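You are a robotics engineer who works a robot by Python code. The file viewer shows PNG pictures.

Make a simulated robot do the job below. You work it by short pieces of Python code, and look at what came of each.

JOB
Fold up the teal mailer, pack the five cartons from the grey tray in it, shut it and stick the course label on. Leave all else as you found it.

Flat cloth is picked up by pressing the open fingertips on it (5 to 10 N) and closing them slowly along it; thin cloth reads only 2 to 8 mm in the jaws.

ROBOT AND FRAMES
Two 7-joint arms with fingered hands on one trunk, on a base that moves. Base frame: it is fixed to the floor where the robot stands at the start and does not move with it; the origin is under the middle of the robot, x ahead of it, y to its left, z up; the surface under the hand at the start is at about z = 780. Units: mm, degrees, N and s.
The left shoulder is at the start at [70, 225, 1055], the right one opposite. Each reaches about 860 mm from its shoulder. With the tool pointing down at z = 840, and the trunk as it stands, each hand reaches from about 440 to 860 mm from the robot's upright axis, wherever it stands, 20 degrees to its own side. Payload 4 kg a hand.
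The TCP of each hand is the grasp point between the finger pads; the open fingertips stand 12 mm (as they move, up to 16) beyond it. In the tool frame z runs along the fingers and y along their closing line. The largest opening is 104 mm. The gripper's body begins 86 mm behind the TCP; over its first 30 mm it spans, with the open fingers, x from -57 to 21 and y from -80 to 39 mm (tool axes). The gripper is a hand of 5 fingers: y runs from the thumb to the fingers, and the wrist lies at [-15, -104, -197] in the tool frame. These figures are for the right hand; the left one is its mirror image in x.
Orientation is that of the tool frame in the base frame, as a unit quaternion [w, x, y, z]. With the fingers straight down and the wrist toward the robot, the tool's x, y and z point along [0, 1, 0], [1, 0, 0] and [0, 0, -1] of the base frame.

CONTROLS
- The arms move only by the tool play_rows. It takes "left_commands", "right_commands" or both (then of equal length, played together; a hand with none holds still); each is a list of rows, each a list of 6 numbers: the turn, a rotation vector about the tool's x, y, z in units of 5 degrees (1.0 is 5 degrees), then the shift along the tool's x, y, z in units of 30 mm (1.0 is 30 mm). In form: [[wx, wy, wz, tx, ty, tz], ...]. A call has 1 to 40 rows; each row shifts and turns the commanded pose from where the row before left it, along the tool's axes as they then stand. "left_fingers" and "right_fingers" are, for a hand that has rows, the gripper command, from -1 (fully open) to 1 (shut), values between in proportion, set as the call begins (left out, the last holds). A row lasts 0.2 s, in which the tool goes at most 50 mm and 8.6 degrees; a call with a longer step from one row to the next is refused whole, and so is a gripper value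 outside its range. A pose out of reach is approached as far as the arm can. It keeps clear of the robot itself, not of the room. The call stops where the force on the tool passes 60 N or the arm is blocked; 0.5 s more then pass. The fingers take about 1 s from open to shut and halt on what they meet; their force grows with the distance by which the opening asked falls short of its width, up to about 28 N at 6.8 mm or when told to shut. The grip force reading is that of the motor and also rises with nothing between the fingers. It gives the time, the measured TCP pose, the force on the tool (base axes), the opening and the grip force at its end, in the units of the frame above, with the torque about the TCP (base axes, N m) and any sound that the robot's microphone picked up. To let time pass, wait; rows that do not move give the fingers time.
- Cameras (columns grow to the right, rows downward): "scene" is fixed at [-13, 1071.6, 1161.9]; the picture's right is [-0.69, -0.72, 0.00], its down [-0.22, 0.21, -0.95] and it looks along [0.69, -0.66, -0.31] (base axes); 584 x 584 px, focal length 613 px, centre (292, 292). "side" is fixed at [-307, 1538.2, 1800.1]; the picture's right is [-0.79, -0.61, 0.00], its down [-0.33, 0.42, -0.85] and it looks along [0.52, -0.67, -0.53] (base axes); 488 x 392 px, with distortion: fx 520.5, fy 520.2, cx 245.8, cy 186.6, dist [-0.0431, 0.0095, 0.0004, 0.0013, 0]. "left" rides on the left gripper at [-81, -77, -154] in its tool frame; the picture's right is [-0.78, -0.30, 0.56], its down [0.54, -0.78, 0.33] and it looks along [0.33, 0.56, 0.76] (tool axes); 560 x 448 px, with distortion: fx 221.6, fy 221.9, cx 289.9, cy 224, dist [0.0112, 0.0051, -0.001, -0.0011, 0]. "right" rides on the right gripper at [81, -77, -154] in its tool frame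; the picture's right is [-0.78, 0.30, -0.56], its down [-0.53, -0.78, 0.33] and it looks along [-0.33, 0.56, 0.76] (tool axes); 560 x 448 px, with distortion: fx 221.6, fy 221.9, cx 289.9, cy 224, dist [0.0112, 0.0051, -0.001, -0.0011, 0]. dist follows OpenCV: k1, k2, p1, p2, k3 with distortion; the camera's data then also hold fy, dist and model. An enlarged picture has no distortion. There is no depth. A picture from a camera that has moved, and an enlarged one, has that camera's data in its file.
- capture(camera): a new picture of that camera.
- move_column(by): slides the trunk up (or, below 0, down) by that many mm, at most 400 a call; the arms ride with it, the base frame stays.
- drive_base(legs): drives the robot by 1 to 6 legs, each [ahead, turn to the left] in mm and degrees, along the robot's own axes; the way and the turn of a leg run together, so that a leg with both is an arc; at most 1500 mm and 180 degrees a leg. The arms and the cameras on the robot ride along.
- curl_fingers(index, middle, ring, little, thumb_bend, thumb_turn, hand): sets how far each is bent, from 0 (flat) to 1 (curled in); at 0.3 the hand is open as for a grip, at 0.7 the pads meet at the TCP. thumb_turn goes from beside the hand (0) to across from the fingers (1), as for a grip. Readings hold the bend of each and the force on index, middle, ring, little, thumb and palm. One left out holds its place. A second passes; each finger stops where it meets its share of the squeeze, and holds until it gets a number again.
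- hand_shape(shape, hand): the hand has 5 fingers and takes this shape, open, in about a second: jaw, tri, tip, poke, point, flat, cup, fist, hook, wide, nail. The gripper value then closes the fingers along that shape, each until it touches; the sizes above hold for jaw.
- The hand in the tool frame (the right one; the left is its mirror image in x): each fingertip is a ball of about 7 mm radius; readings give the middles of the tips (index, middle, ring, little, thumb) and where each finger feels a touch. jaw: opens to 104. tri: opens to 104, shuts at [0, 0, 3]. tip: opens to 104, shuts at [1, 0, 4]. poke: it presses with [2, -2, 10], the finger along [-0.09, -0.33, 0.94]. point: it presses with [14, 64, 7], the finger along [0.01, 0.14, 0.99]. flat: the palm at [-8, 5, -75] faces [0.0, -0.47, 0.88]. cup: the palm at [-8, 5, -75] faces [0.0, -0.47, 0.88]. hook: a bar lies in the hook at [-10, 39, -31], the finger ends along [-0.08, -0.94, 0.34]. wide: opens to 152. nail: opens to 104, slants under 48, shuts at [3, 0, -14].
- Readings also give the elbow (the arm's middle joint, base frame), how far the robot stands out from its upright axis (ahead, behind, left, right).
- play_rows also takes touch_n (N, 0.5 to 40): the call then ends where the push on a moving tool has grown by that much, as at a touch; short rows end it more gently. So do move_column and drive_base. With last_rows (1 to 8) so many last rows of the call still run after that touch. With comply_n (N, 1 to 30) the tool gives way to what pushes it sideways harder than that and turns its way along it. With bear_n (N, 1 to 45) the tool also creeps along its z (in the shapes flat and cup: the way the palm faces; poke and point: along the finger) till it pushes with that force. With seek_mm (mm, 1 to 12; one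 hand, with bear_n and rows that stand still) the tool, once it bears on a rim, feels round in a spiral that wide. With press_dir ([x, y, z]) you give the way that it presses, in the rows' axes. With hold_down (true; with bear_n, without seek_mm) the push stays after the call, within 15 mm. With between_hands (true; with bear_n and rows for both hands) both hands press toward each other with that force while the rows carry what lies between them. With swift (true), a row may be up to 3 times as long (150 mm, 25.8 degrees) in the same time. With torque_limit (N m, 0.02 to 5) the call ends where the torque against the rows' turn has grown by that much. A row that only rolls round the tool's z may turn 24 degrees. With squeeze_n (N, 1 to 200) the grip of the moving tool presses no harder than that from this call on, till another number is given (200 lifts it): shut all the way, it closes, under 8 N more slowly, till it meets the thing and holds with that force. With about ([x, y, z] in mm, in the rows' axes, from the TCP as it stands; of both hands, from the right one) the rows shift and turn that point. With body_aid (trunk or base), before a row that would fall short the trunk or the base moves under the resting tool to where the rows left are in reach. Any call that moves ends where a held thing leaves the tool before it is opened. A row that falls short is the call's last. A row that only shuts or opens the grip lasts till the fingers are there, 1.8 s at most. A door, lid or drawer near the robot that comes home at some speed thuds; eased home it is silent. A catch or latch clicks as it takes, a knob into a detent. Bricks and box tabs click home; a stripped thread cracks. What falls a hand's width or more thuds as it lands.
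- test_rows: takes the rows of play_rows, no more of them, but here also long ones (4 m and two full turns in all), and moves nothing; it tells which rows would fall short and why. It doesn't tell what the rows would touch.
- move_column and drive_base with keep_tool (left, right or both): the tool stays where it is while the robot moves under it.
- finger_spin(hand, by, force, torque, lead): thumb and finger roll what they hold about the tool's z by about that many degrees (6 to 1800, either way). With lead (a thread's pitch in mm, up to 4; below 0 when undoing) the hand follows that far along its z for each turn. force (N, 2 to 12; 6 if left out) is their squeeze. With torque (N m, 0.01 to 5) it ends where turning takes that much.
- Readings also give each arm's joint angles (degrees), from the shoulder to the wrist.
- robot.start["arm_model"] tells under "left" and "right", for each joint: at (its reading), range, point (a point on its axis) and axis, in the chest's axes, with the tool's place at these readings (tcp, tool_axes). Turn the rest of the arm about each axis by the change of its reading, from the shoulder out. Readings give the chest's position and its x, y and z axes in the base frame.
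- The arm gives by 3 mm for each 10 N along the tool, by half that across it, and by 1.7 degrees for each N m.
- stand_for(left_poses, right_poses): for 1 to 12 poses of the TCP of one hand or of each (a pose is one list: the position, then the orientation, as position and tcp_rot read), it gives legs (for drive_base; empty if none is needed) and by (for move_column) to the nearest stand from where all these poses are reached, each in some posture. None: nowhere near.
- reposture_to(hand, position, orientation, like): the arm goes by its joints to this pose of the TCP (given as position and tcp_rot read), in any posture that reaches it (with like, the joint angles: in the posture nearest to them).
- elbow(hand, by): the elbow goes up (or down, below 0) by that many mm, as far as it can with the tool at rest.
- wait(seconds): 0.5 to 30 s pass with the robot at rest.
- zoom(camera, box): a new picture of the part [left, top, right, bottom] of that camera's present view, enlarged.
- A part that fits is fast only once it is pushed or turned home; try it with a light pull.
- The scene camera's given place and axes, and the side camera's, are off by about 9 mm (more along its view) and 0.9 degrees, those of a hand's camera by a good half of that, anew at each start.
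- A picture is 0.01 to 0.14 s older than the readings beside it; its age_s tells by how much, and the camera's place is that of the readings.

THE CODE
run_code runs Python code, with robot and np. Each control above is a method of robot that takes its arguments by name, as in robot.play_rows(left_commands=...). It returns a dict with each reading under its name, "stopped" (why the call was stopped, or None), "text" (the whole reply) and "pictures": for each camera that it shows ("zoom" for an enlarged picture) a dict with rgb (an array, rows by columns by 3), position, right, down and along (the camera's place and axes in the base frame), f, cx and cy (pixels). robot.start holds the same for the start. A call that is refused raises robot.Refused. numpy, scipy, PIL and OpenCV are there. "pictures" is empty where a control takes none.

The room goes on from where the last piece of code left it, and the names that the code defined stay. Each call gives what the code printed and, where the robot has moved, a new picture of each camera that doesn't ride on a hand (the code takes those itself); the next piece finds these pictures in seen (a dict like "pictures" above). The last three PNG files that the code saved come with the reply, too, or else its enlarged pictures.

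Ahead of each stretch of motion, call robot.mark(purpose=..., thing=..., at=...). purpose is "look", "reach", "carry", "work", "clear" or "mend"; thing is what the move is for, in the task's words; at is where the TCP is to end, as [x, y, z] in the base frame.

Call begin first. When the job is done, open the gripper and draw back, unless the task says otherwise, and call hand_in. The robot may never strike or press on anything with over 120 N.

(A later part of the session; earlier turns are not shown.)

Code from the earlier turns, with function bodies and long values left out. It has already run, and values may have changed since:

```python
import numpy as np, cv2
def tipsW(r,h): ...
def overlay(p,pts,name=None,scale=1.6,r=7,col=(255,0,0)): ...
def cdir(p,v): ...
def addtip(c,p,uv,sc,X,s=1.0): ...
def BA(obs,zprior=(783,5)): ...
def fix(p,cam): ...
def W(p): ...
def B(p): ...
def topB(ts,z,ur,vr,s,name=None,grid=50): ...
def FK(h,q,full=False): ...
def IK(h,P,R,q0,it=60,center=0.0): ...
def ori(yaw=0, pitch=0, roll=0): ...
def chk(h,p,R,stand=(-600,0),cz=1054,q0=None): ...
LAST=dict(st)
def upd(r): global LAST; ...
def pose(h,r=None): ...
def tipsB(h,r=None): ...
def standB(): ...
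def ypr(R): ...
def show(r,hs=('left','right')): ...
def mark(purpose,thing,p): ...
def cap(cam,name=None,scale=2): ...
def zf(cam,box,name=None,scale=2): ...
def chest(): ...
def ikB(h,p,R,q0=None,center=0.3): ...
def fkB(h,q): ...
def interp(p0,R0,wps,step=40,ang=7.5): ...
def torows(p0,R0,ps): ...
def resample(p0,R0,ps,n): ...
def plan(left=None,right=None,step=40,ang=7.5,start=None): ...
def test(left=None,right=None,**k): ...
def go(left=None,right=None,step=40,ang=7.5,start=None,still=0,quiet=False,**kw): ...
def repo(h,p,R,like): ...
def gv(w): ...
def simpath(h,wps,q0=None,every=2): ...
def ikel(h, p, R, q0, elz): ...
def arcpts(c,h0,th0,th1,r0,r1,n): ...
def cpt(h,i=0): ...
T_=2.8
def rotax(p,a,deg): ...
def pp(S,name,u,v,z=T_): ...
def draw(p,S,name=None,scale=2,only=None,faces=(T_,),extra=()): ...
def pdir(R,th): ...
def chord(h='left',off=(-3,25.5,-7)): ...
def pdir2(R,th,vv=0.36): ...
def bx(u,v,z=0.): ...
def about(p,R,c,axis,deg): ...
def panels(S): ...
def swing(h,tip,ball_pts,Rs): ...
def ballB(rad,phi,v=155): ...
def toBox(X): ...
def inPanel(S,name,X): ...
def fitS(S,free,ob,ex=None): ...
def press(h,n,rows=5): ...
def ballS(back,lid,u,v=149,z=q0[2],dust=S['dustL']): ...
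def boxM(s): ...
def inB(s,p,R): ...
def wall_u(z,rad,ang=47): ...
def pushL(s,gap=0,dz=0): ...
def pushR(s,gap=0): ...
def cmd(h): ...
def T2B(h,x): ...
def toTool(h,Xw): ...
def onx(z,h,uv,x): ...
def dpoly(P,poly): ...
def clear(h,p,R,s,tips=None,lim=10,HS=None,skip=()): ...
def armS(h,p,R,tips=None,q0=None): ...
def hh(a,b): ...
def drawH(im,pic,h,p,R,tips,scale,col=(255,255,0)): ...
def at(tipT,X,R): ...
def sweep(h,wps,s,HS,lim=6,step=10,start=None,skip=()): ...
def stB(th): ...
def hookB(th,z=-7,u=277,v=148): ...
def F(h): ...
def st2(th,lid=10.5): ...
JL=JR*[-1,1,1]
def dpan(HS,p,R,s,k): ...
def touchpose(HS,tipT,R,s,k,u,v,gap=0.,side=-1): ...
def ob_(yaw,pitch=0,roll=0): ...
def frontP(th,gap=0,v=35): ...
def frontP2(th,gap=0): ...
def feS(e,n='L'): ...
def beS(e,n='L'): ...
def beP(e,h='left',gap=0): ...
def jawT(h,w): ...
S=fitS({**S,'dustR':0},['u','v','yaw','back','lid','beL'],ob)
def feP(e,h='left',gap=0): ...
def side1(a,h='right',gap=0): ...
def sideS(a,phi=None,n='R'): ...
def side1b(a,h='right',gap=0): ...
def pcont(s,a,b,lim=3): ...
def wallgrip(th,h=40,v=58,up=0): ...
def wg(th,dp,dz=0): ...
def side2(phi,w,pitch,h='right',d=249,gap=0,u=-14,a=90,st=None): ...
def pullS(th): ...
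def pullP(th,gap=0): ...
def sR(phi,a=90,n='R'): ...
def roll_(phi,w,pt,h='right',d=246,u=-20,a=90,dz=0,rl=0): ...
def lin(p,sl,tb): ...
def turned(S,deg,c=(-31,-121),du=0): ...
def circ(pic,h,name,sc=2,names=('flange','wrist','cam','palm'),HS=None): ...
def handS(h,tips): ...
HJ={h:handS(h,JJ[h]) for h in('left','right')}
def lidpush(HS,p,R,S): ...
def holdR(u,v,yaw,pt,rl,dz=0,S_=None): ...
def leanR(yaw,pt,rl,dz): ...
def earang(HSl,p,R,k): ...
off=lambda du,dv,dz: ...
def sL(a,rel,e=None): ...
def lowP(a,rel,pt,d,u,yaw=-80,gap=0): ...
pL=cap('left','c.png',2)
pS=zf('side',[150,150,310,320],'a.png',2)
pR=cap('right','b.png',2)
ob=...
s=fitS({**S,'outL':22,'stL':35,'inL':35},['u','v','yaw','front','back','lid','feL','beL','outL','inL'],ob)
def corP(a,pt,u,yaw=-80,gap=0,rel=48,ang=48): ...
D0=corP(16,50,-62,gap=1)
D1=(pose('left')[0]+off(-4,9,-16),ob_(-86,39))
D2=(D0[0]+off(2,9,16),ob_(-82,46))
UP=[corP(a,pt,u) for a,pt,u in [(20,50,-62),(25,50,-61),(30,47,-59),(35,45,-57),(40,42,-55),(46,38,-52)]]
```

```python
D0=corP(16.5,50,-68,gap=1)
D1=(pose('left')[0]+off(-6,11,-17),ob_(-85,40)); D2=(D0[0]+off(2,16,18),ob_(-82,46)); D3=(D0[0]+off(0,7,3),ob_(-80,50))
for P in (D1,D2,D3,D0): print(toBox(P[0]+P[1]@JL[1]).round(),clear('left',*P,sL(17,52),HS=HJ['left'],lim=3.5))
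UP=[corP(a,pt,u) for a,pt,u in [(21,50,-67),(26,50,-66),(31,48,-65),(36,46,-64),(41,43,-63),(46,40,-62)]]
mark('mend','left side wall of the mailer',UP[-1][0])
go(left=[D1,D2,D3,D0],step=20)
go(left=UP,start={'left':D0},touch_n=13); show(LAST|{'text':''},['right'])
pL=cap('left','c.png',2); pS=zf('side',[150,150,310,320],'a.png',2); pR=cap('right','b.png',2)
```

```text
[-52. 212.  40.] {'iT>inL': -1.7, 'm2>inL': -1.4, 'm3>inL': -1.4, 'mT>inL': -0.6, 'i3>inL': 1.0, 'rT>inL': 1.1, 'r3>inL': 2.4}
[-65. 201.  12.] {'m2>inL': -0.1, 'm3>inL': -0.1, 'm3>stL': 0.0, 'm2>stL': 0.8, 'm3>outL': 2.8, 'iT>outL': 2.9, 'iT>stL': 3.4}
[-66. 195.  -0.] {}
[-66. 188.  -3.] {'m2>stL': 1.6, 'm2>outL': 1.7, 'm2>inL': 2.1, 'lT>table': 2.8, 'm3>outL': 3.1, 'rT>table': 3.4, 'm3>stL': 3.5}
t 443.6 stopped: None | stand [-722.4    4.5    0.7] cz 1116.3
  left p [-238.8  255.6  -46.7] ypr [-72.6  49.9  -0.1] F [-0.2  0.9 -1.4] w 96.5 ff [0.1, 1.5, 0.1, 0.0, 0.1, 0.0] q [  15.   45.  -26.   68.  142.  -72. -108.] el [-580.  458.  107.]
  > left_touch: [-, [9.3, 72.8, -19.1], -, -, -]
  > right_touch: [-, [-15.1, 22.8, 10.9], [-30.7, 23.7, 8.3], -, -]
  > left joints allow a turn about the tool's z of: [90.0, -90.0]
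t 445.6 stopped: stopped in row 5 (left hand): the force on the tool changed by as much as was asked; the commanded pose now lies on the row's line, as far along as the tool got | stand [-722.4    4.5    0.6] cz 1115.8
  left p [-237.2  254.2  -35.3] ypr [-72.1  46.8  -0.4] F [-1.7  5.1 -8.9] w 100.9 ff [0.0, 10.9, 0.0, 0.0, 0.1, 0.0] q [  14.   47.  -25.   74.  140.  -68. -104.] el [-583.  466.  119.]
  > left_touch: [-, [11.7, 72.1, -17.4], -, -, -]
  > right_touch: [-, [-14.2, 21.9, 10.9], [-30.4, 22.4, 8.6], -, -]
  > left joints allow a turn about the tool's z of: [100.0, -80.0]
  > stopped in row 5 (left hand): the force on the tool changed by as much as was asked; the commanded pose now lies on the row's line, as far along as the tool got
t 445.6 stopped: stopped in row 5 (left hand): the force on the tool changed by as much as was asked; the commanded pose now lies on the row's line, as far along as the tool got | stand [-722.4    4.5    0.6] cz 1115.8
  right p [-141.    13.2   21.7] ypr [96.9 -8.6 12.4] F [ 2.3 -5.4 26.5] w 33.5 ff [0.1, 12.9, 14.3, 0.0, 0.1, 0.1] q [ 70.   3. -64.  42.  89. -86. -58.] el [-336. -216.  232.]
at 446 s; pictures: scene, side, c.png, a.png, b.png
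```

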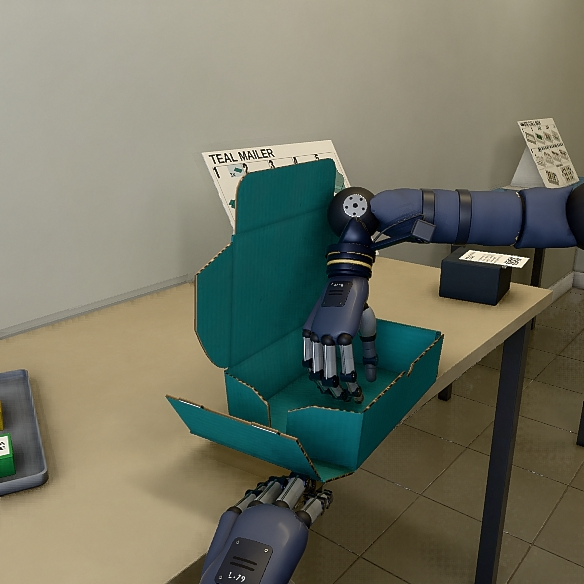

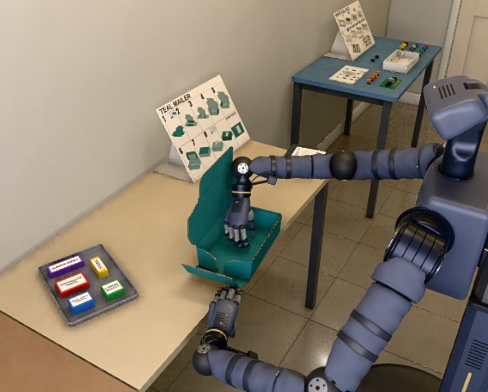

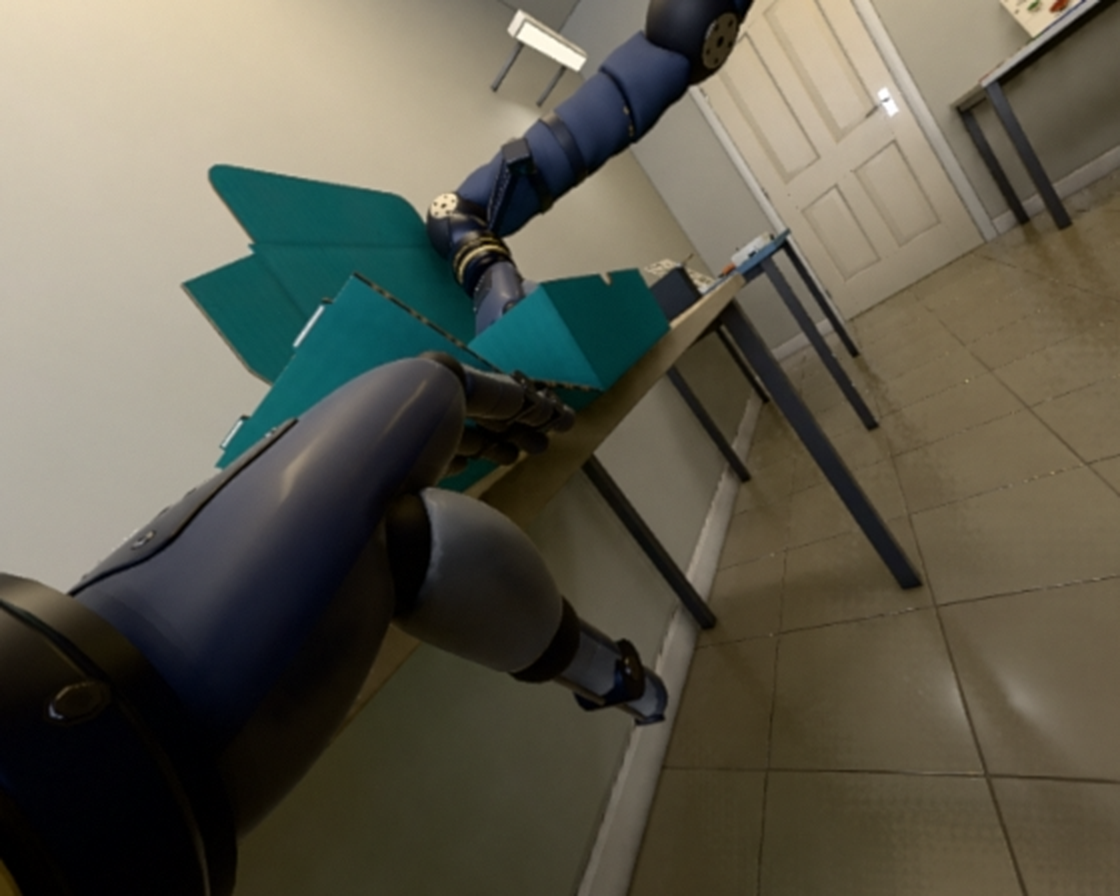

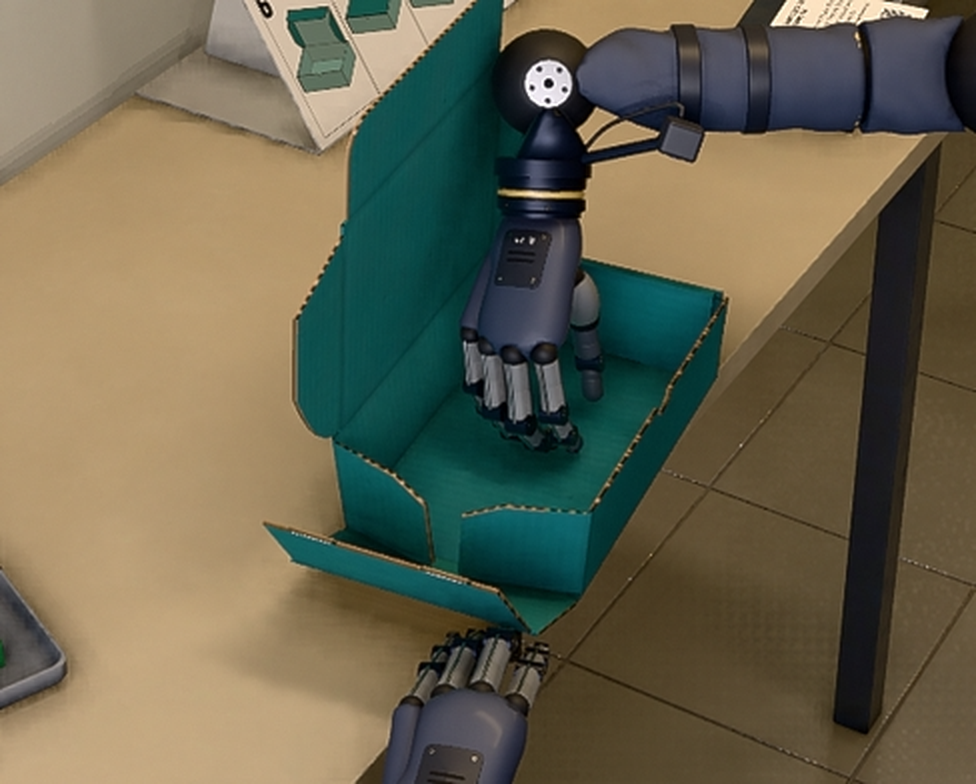

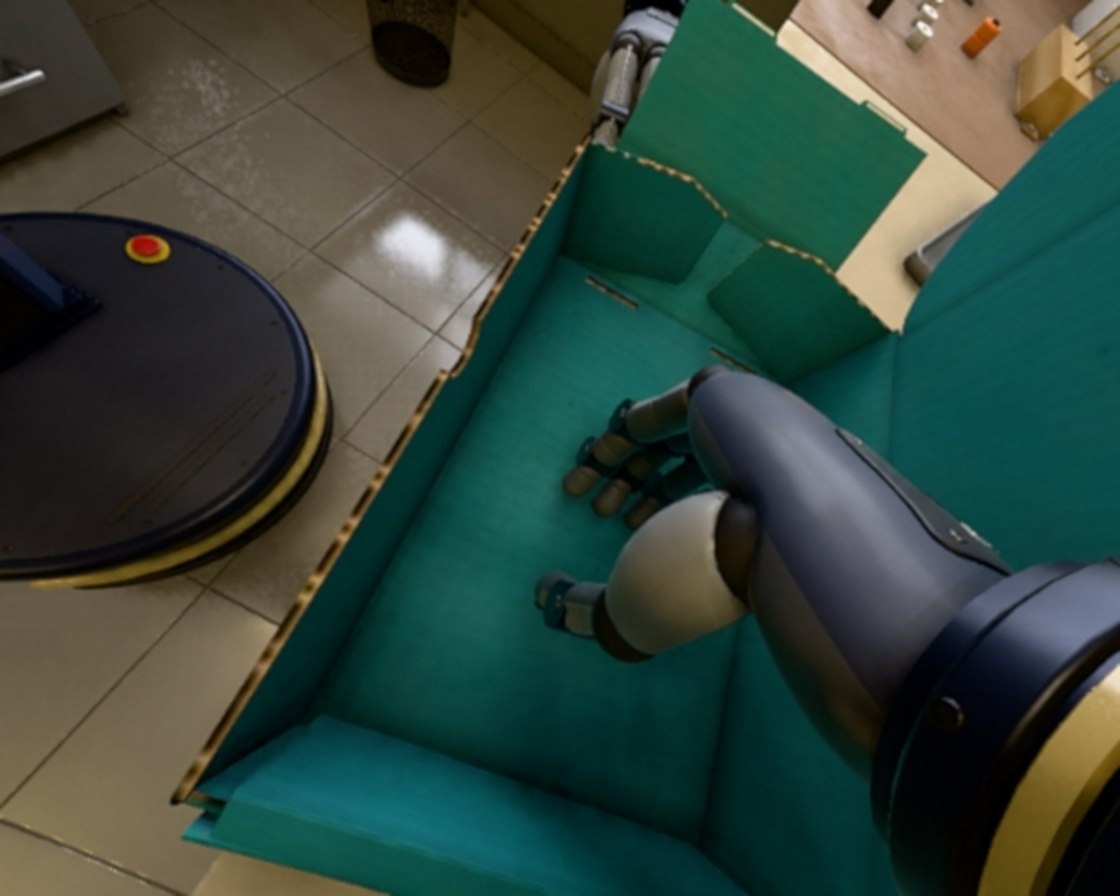

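```python
ob=[(pS,2,(536,635),'outL',-82.7,197,0),(pS,2,(289,562),'outL',82.7,197,0),(pS,2,(579,601),'outL',-82.7,125.5),(pS,2,(264,522),'inL',75.5,273,0),(pL,2,(356,274),'inL',-75.5,273,1.4),(pL,2,(602,391),'outL',-82.7,125.5,1.4),
    (pR,2,(927,155),'inL',75.5,273),(pR,2,(171,801),'front',-152.5,-123,0),(pR,2,(589,136),'front',-152.5,123,0),(pR,2,(900,331),'back',152.2,123,T_),
    (pR,2,(725,216),'feL',-134.5,200,1.4),(pR,2,(683,282),'feL',-88.5,200,1.4),(pR,2,(767,241),'beL',134.2,200,1.4),(pR,2,(708,296),'beL',88.2,200,1.4),(pS,2,(463,516),'feL',-134.5,200,1.4),(pS,2,(425,503),'beL',134.2,200,1.4),(pS,2,(294,318),'dustL',283,176.5,1.4),(pL,2,(182,284),'dustL',283,176.5,1.4)]
s=fitS({**S,'outL':23,'stL':21,'inL':21},['u','v','yaw','front','back','lid','feL','beL','outL','inL'],ob); S.update(s)
T48=jawT('left',48); T48[:4,2]-=2.5; T48[4,2]-=2.5; H48=handS('left',T48); print(T48)
def tipP(u,v,z,pt,yaw=-90): return at(T48[1],bx(u,v,z),ob_(yaw,pt))
def thP(a,pt,dd,u=-1,rel=55):
    s_=sL(a,rel); X=pp(s_,'inL',u-11,203+dd,-8.3) if dd>=0 else pp(s_,'outL',u-11,197+dd,-8.3); return at(T48[4],X,ob_(-90,pt))
def relmin(p,R,a):
    N,C,r=H48; m=np.array([n[0]=='t' for n in N]); HT=([n for n in N if n[0]=='t'],C[m],r[m])
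    for rel in range(30,110,2):
        if dpan(HT,p,R,sL(a,rel),'inL')[0]>-0.6 and inPanel(sL(a,rel),'inL',p+R@C[m][0])[2]<0: return rel
for a,pt,dd in [(19,25,9),(24,16,9),(30,8,9),(36,3,7),(42,0,4),(50,-2,-3),(60,0,-5),(75,5,-7),(90,10,-9)]:
    p,R=thP(a,pt,dd); rel=relmin(p,R,a) or 60
    s_=sL(a,rel); e=[next((e for e in range(70,150) if dpan(H48,p,R,{**s_,k:e},k)[0]>0 and inPanel({**s_,k:e},k,p+R@T48[1])[2]<0),None) for k in('feL','beL')]
    print(a,pt,'rel',rel,'tip',toBox(p+R@T48[1]).round(),'th',toBox(p+R@T48[4]).round(),'ears',e,clear('left',p,R,{**s_,'feL':150,'beL':150},HS=H48,lim=6))
```

```text
{'u': -126.08, 'v': 40.02, 'yaw': 7.3, 'front': 86.32, 'back': 84.51, 'lid': 10.3, 'feL': 74.17, 'beL': 74.93, 'outL': 22.41, 'inL': 17.19} res [0.4 1.2 3.1 0.6 3.6 2.7 2.4 0.9 2.3 2.7 1.1 1.  0.9 2.2 2.  1.4 1.8 4.3] []
[[ -6.   31.    5. ]
 [ 11.   31.    5.4]
 [ 27.5  32.    1.6]
 [ 42.5  31.7 -13.4]
 [ -0.  -32.    3.5]]
19 25 rel 54 tip [ -1. 151.  60.] th [-12. 209.  35.] ears [74, 74] {'tT>inL': -0.2, 't2>inL': 0.5, 't1>inL': 1.2, 'tT>stL': 4.5}
24 16 rel 56 tip [ -1. 145.  58.] th [-12. 206.  42.] ears [80, 80] {'t1>inL': -0.6, 'tT>inL': 0.2, 't2>inL': 0.6, 'tT>stL': 4.5}
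30 8 rel 58 tip [ -1. 138.  57.] th [-12. 201.  50.] ears [86, 87] {'t1>inL': -0.2, 'tT>inL': 0.6, 't2>inL': 1.0, 'tT>stL': 4.5}
36 3 rel 58 tip [ -1. 133.  57.] th [-12. 196.  56.] ears [93, 93] {'tT>inL': 0.5, 't1>inL': 0.8, 't2>inL': 1.1, 'tT>stL': 3.1}
42 0 rel 56 tip [ -1. 127.  58.] th [-12. 190.  60.] ears [98, 97] {'tT>inL': 0.1, 't2>inL': 0.8, 'tT>stL': 1.4, 't1>inL': 1.5}
50 -2 rel 60 tip [ -1. 114.  44.] th [-12. 177.  48.] ears [114, 114] {'t2>inL': -6.8, 't2>stL': -6.5, 't2>outL': -4.3, 'palm>inL': -1.1, 'tT>outL': -0.0, 'tT>stL': 1.0, 't1>inL': 1.6}
60 0 rel 60 tip [ -1. 104.  52.] th [-12. 167.  54.] ears [118, 117] {'t2>stL': -5.0, 't2>inL': -4.8, 't2>outL': -4.1, 'palm>inL': -3.2, 'tT>outL': -0.0, 'tT>stL': 1.9, 'l1>inL': 3.2}
75 5 rel 52 tip [-1. 89. 65.] th [-12. 152.  61.] ears [122, 113] {'l1>inL': -6.9, 'i1>inL': -2.1, 't2>stL': -1.9, 't2>outL': -1.8, 't2>inL': -0.6, 'tT>outL': -0.0, 'r1>inL': 1.9, 'tT>stL': 3.1, 'm1>inL': 5.7}
90 10 rel 30 tip [-1. 73. 73.] th [-12. 135.  64.] ears [122, 121] {'l1>inL': -8.0, 'i1>inL': -3.4, 'tT>outL': -0.0, 'r1>inL': 0.1, 't2>outL': 1.1, 't2>stL': 1.1, 't2>inL': 3.3, 'm1>inL': 3.9, 'tT>stL': 4.2}
at 446 s; pictures: none, as the robot has not moved
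```

```python
def solveA(p,R):
    best=None
    for a in range(12,91,1):
        rel=relmin(p,R,a); 
        if rel is None: continue
        N,C,r=H48; m=np.array([n[0]=='t' for n in N]); HT=([n for n in N if n[0]=='t'],C[m],r[m]); s_=sL(a,rel)
        if min(dpan(HT,p,R,s_,k)[0] for k in('outL','stL'))>-.6 and rel<=66 and inPanel(s_,'outL',p+R@T48[4])[2]<0: return a,rel
for v,z,pt in [(152,50,20),(143,50,12),(135,50,6),(128,51,2),(120,53,0),(108,58,0)]:
    p,R=tipP(-1,v,z,pt); a,rel=solveA(p,R); s_=sL(a,rel)
    e=[next((e for e in range(70,150) if dpan(H48,p,R,{**s_,k:e},k)[0]>0 and inPanel({**s_,k:e},k,p+R@T48[1])[2]<0),None) for k in('feL','beL')]
    print(v,z,pt,'a',a,'rel',rel,'th',toBox(p+R@T48[4]).round(),'ears',e,clear('left',p,R,{**s_,'feL':150,'beL':150},HS=H48,lim=5))
pcL,RcL=cmd('left'); srest=sL(14,41,73)
print(toBox(pp(srest,'inL',0,276.5)),toBox(pcL+RcL@JL[1]).round())
X1=(pose('left')[0]+off(-2,25,-2),pose('left')[1]); X2=tipP(-66,262,45,42,-82); X3=tipP(-40,256,102,38,-86); X4=tipP(-8,212,100,33,-90); X5=tipP(-1,176,74,27); X6=tipP(-1,153,50,20)
sweep('left',[X1,X2,X3,X4],srest,H48,lim=8,step=5); sweep('left',[X5],srest,H48,lim=8,step=5,start=X4)
test(left=[X1,X2,X3,X4,X5,X6],start={'left':(pcL,RcL)})
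```

```text
152 50 20 a 20 rel 52 th [-12. 212.  30.] ears [75, 77] {'t1>inL': -0.6, 't2>inL': 1.5, 'tT>inL': 4.5}
143 50 12 a 27 rel 56 th [-12. 205.  39.] ears [84, 86] {'t1>inL': 0.6, 't2>inL': 2.3, 'tT>inL': 2.6, 'tT>stL': 2.9}
135 50 6 a 33 rel 58 th [-12. 198.  45.] ears [93, 95] {'t1>inL': -0.1, 'tT>inL': -0.1, 'tT>stL': 0.0, 't2>inL': 0.4, 'tT>outL': 4.8, 't2>stL': 4.8}
128 51 2 a 41 rel 56 th [-12. 191.  51.] ears [100, 101] {'t2>inL': 0.2, 'tT>stL': 0.3, 'tT>inL': 0.4, 't1>inL': 1.6, 't2>stL': 2.1, 'tT>outL': 2.9}
120 53 0 a 49 rel 56 th [-12. 183.  55.] ears [106, 106] {'t2>inL': -0.5, 't2>stL': -0.2, 'tT>stL': 0.7, 'tT>outL': 1.2, 'tT>inL': 2.0, 'palm>inL': 3.8}
108 58 0 a 61 rel 38 th [-12. 171.  60.] ears [112, 111] {'t2>stL': -0.5, 't2>inL': -0.5, 't1>inL': 0.8, 'tT>outL': 1.9, 'tT>stL': 1.9, 'palm>inL': 2.0, 't2>outL': 2.6, 'tT>inL': 4.9}
[  0.  240.8  83.1] [-65. 185.  11.]
left sweep {'lT>table': (-5.1, '1/46'), 'l3>table': (-4.0, '1/46'), 'l2>table': (2.5, '1/46'), 'rT>table': (5.9, '1/46'), 'r3>table': (6.3, '1/46'), 'r2>table': (6.5, '1/46'), 'm1>inL': (7.8, '1/46'), 'm2>inL': (7.8, '1/46'), 'mT>inL': (8.0, '30/46')}
left sweep {'t2>inL': (-3.8, '9/9'), 'tT>inL': (3.1, '9/9')}
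rows 10 every row is in reach
left fingertips at the last pose, as now bent (base frame): [[415.0, 662.0, 843.0], [433.0, 666.0, 841.0], [448.0, 670.0, 846.0], [460.0, 682.0, 863.0], [393.0, 770.0, 803.0]]
at 446 s; pictures: scene, side
```

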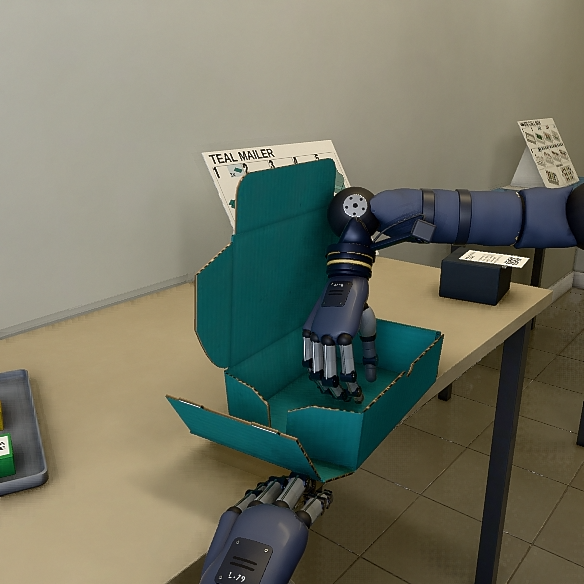

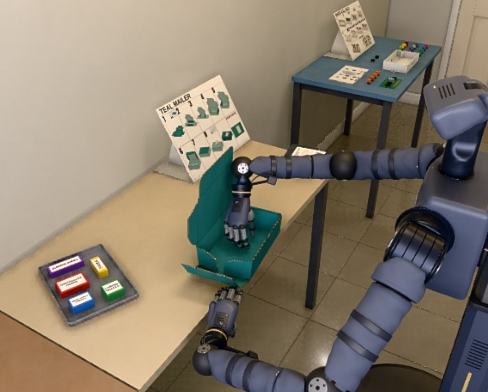

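```python
oP=lambda u,v,z,pt,yaw: at(JL[1],bx(u,v,z),ob_(yaw,pt))
X1=(pose('left')[0]+off(-3,26,0),pose('left')[1]); X2=oP(-64,255,48,43,-82); X3=oP(-42,252,104,38,-86); X4=tipP(-5,208,97,32,-90)
sweep('left',[X1,X2,X3,X4],srest,HJ['left'],lim=8,step=5)
print(clear('left',*X4,srest,HS=H48,lim=12))
mark('mend','left ears of the mailer',X4[0])
go(left=[(*X1,14),X2,X3,X4],start={'left':(pcL,RcL)},step=35); show(LAST|{'text':''},['right'])
pL=cap('left','c.png',2); pS=zf('side',[150,150,310,320],'a.png',2); pR=cap('right','b.png',2)
```

```text
left sweep {'m2>stL': (-7.9, '1/50'), 'm3>stL': (-7.9, '1/50'), 'm2>inL': (-7.9, '1/50'), 'm3>inL': (-5.2, '2/50'), 'm2>outL': (-5.1, '1/50'), 'm3>outL': (-5.1, '1/50'), 'm1>inL': (-3.7, '1/50'), 'r2>inL': (-3.3, '1/50'), 'r3>inL': (-3.3, '1/50'), 'r3>stL': (-2.8, '1/50'), 'r2>stL': (-2.6, '1/50'), 'i3>outL': (-2.1, '1/50'), 'i2>outL': (-1.3, '1/50'), 'r3>outL': (-1.0, '1/50'), 'i3>stL': (0.3, '1/50'), 'i2>stL': (0.6, '1/50'), 'i2>inL': (1.4, '1/50'), 'i3>inL': (1.4, '1/50'), 'rT>outL': (1.9, '1/50'), 'rT>stL': (2.3, '1/50'), 'iT>outL': (2.6, '1/50'), 'mT>inL': (3.2, '28/50'), 'r2>outL': (3.3, '1/50'), 'rT>table': (3.8, '1/50'), 'mT>outL': (3.9, '1/50'), 'iT>inL': (4.3, '27/50'), 'r1>inL': (4.9, '1/50'), 'lT>inL': (4.9, '1/50'), 'iT>stL': (5.6, '3/50'), 'mT>stL': (5.7, '2/50'), 'rT>inL': (6.1, '2/50'), 'lT>stL': (6.4, '1/50'), 'l3>inL': (7.4, '1/50')}
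{}
t 448.1 stopped: None | stand [-722.5    4.6    0.7] cz 1117.3
  left p [-174.5  271.9   86.7] ypr [-82.3  31.8   0.9] F [0.9 0.2 0.1] w 96.7 ff [0.0, 0.0, 0.1, 0.1, 0.1, 0.0] q [ 42.  49. -34.  71. 125. -79. -82.] el [-497.  477.  187.]
  > right_touch: [-, [-15.4, 23.3, 12.1], [-31.0, 23.9, 8.1], -, -]
  > left joints allow a turn about the tool's z of: [100.0, -60.0]
t 448.1 stopped: None | stand [-722.5    4.6    0.7] cz 1117.3
  right p [-141.3   12.4   21.7] ypr [96.8 -8.5 12.4] F [ 3.9 -7.2 28.2] w 34.3 ff [0.0, 9.0, 18.7, 0.0, 0.0, 0.1] q [ 70.   3. -64.  42.  89. -86. -58.] el [-336. -216.  232.]
at 451 s; pictures: scene, side, c.png, a.png, b.png
```

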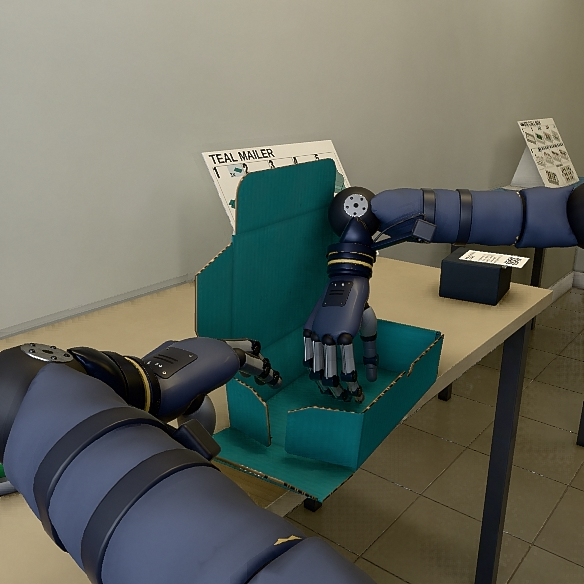

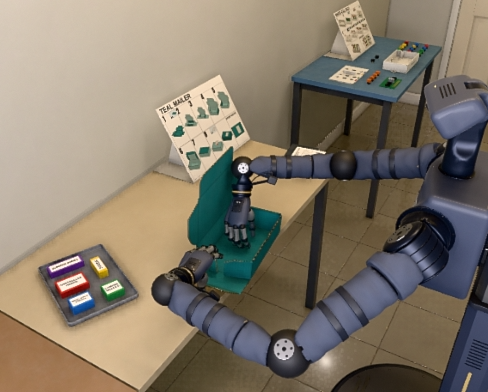

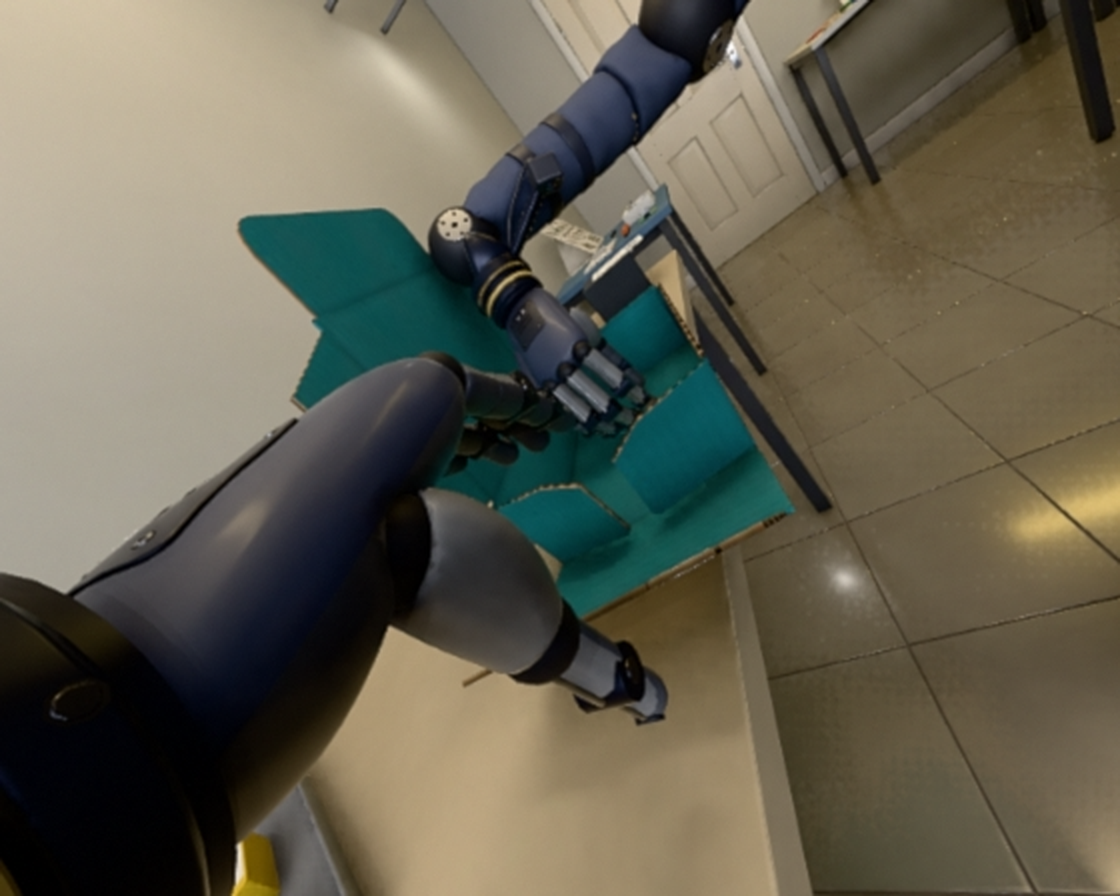

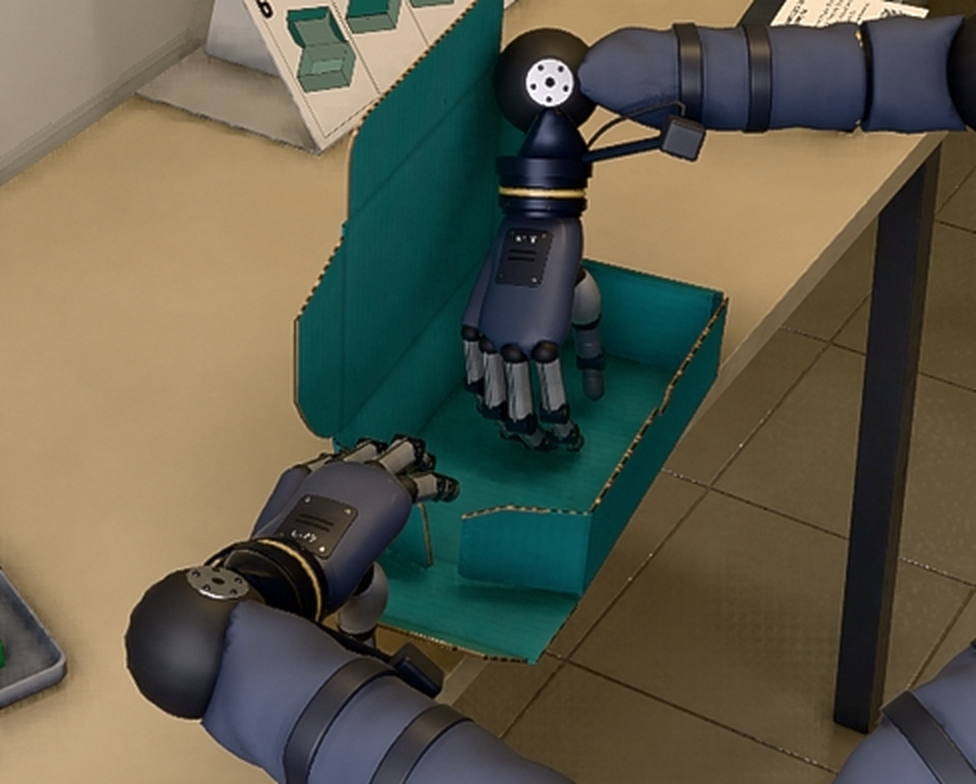

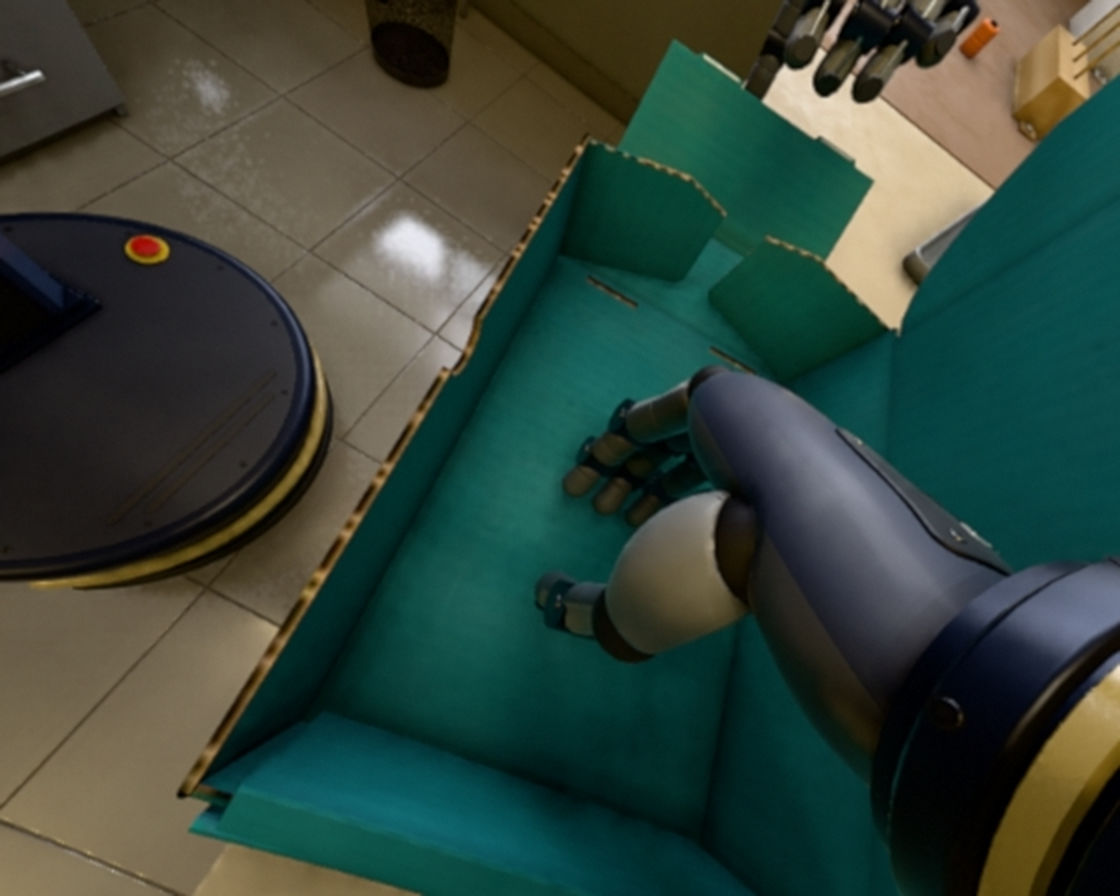

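```python
ob=[(pS,2,(534,662),'outL',-82.7,197,1.4),(pS,2,(578,601),'outL',-82.7,125.5),(pL,2,(793,513),'outL',-82.7,197,1.4),(pL,2,(754,445),'outL',-82.7,125.5),(pL,2,(464,682),'inL',75.5,273,1.4),(pL,2,(719,551),'inL',-75.5,273,1.4),
    (pR,2,(873,181),'inL',75.5,273),(pR,2,(675,40),'inL',-75.5,273),(pR,2,(179,796),'front',-152.5,-123,0),(pR,2,(588,135),'front',-152.5,123,0),(pR,2,(900,331),'back',152.2,123,T_),
    (pR,2,(724,213),'feL',-134.5,200,1.4),(pR,2,(683,280),'feL',-88.5,200,1.4),(pR,2,(767,238),'beL',134.2,200,1.4),(pR,2,(709,294),'beL',88.2,200,1.4),(pL,2,(615,461),'feL',-134.5,200,1.4),(pL,2,(581,487),'beL',134.2,200,1.4),(pS,2,(295,318),'dustL',283,176.5,1.4),(pL,2,(292,399),'dustL',283,176.5,1.4)]
s=fitS({**S,'outL':10,'stL':20,'inL':20},['u','v','yaw','front','back','lid','feL','beL','outL','inL'],ob); S.update(s); draw(pL,S,'c.png')
print(toBox(pp(S,'inL',0,276.5)),toBox(pp(S,'feL',-134.5,200)),toBox(pp(S,'beL',134.2,200)))
X5=tipP(-1,178,74,28); X6=tipP(-1,154,50,20)
print(clear('left',*pose('left'),S,HS=H48,lim=15)); sweep('left',[X5,X6],S,H48,lim=8,step=5)
```

```text
{'u': -127.18, 'v': 39.41, 'yaw': 6.78, 'front': 84.83, 'back': 84.89, 'lid': 9.74, 'feL': 72.83, 'beL': 72.6, 'outL': 7.66, 'inL': 16.18} res [ 1.8  2.8  2.3  4.   1.6 13.3  3.5  1.4  3.3  1.   2.1  1.3  0.8  1.6  0.3  3.5  1.2  1.   3.6] []
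[  0.  253.7  65.6] [-12.6 144.4  60.9] [ 12.4 144.7  60.7]
{'tT>inL': 2.0, 't2>inL': 9.8}
left sweep {'tT>inL': (-9.6, '7/15'), 't2>inL': (-7.7, '5/15'), 'r3>beL': (-2.0, '15/15'), 'i3>feL': (-0.4, '15/15'), 'i2>feL': (-0.0, '15/15'), 'rT>beL': (0.5, '15/15'), 'r2>beL': (0.5, '15/15'), 'iT>feL': (1.4, '15/15'), 'm3>feL': (4.4, '15/15'), 'm2>feL': (4.4, '15/15'), 'mT>feL': (6.3, '15/15'), 'm3>beL': (7.5, '15/15'), 'm2>beL': (7.6, '15/15'), 'mT>beL': (7.8, '15/15')}
at 451 s; pictures: c.png
```

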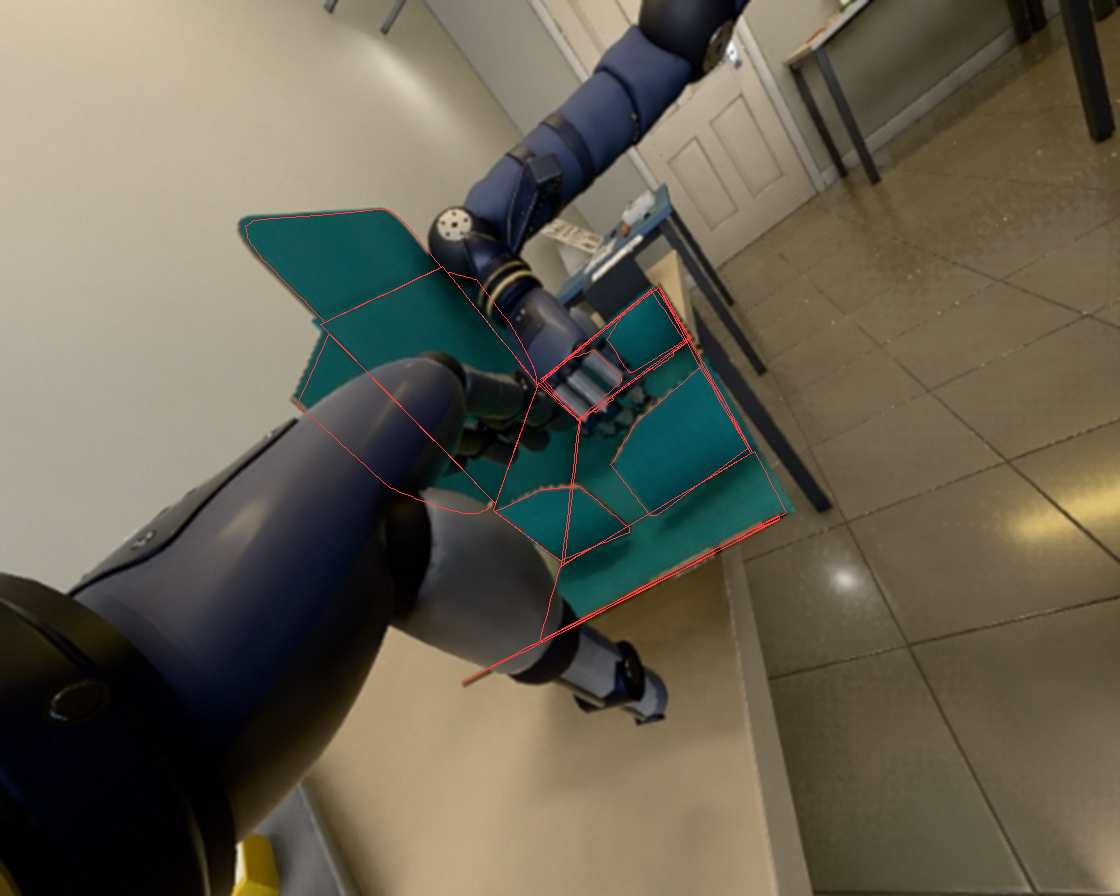

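```python
X4b=tipP(-2,203,72,32); print(clear('left',*X4b,S,HS=H48,lim=12))
Y=[tipP(-1,v,z,pt) for v,z,pt in [(180,61,27),(158,51,21),(150,49,18),(142,49,12),(135,50,6),(128,51,2),(120,53,0),(110,57,0)]]
test(left=[X4b]+Y,step=14)
go(left=[X4b],step=20,left_fingers=gv(62),quiet=True)
mark('work','left side wall of the mailer',Y[-1][0])
go(left=[X4b]+Y,start={'left':X4b},step=10,ang=4,left_fingers=gv(48)); show(LAST|{'text':''},['right'])
print(np.round([toBox(x) for x in tipsB('left')],1))
pL=cap('left','c.png',2); pS=zf('side',[150,150,310,320],'a.png',2); pR=cap('right','b.png',2)
```

```text
{'t2>inL': 5.2, 'tT>inL': 9.8}
rows 12 every row is in reach
left fingertips at the last pose, as now bent (base frame): [[427.0, 619.0, 838.0], [444.0, 622.0, 837.0], [460.0, 625.0, 841.0], [475.0, 631.0, 860.0], [405.0, 734.0, 840.0]]
t 458.6 stopped: None | stand [-722.4    4.5    0.7] cz 1115.4
  left p [-155.8  181.    63.2] ypr [-83.2  -0.6   0.5] F [0.4 5.2 2.3] w 50.3 ff [0.4, 0.0, 0.4, 0.1, 5.2, 0.0] q [ 61.  40. -56.  81.  94. -76. -53.] el [-422.  432.  217.]
  > left_touch: [-, -, [30.8, 35.3, -2.4], -, [0.2, -33.8, 5.8]]
  > right_touch: [-, [-14.3, 22.3, 11.7], [-31.6, 25.0, 8.0], -, -]
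  > left joints allow a turn about the tool's z of: [120.0, -210.0]
t 458.6 stopped: None | stand [-722.4    4.5    0.7] cz 1115.4
  right p [-142.1   11.9   22. ] ypr [97.1 -8.4 12.5] F [ 2.6 -5.1 26.7] w 34.0 ff [0.0, 11.1, 15.3, 0.0, 0.0, 0.1] q [ 70.   3. -64.  42.  89. -86. -58.] el [-337. -215.  228.]
[[-17.4 115.8  59.3]
 [ -0.7 114.6  59. ]
 [ 15.4 118.1  63.4]
 [ 30.8 116.9  75.7]
 [-11.7 182.6  61.1]]
at 459 s; pictures: scene, side, c.png, a.png, b.png
```

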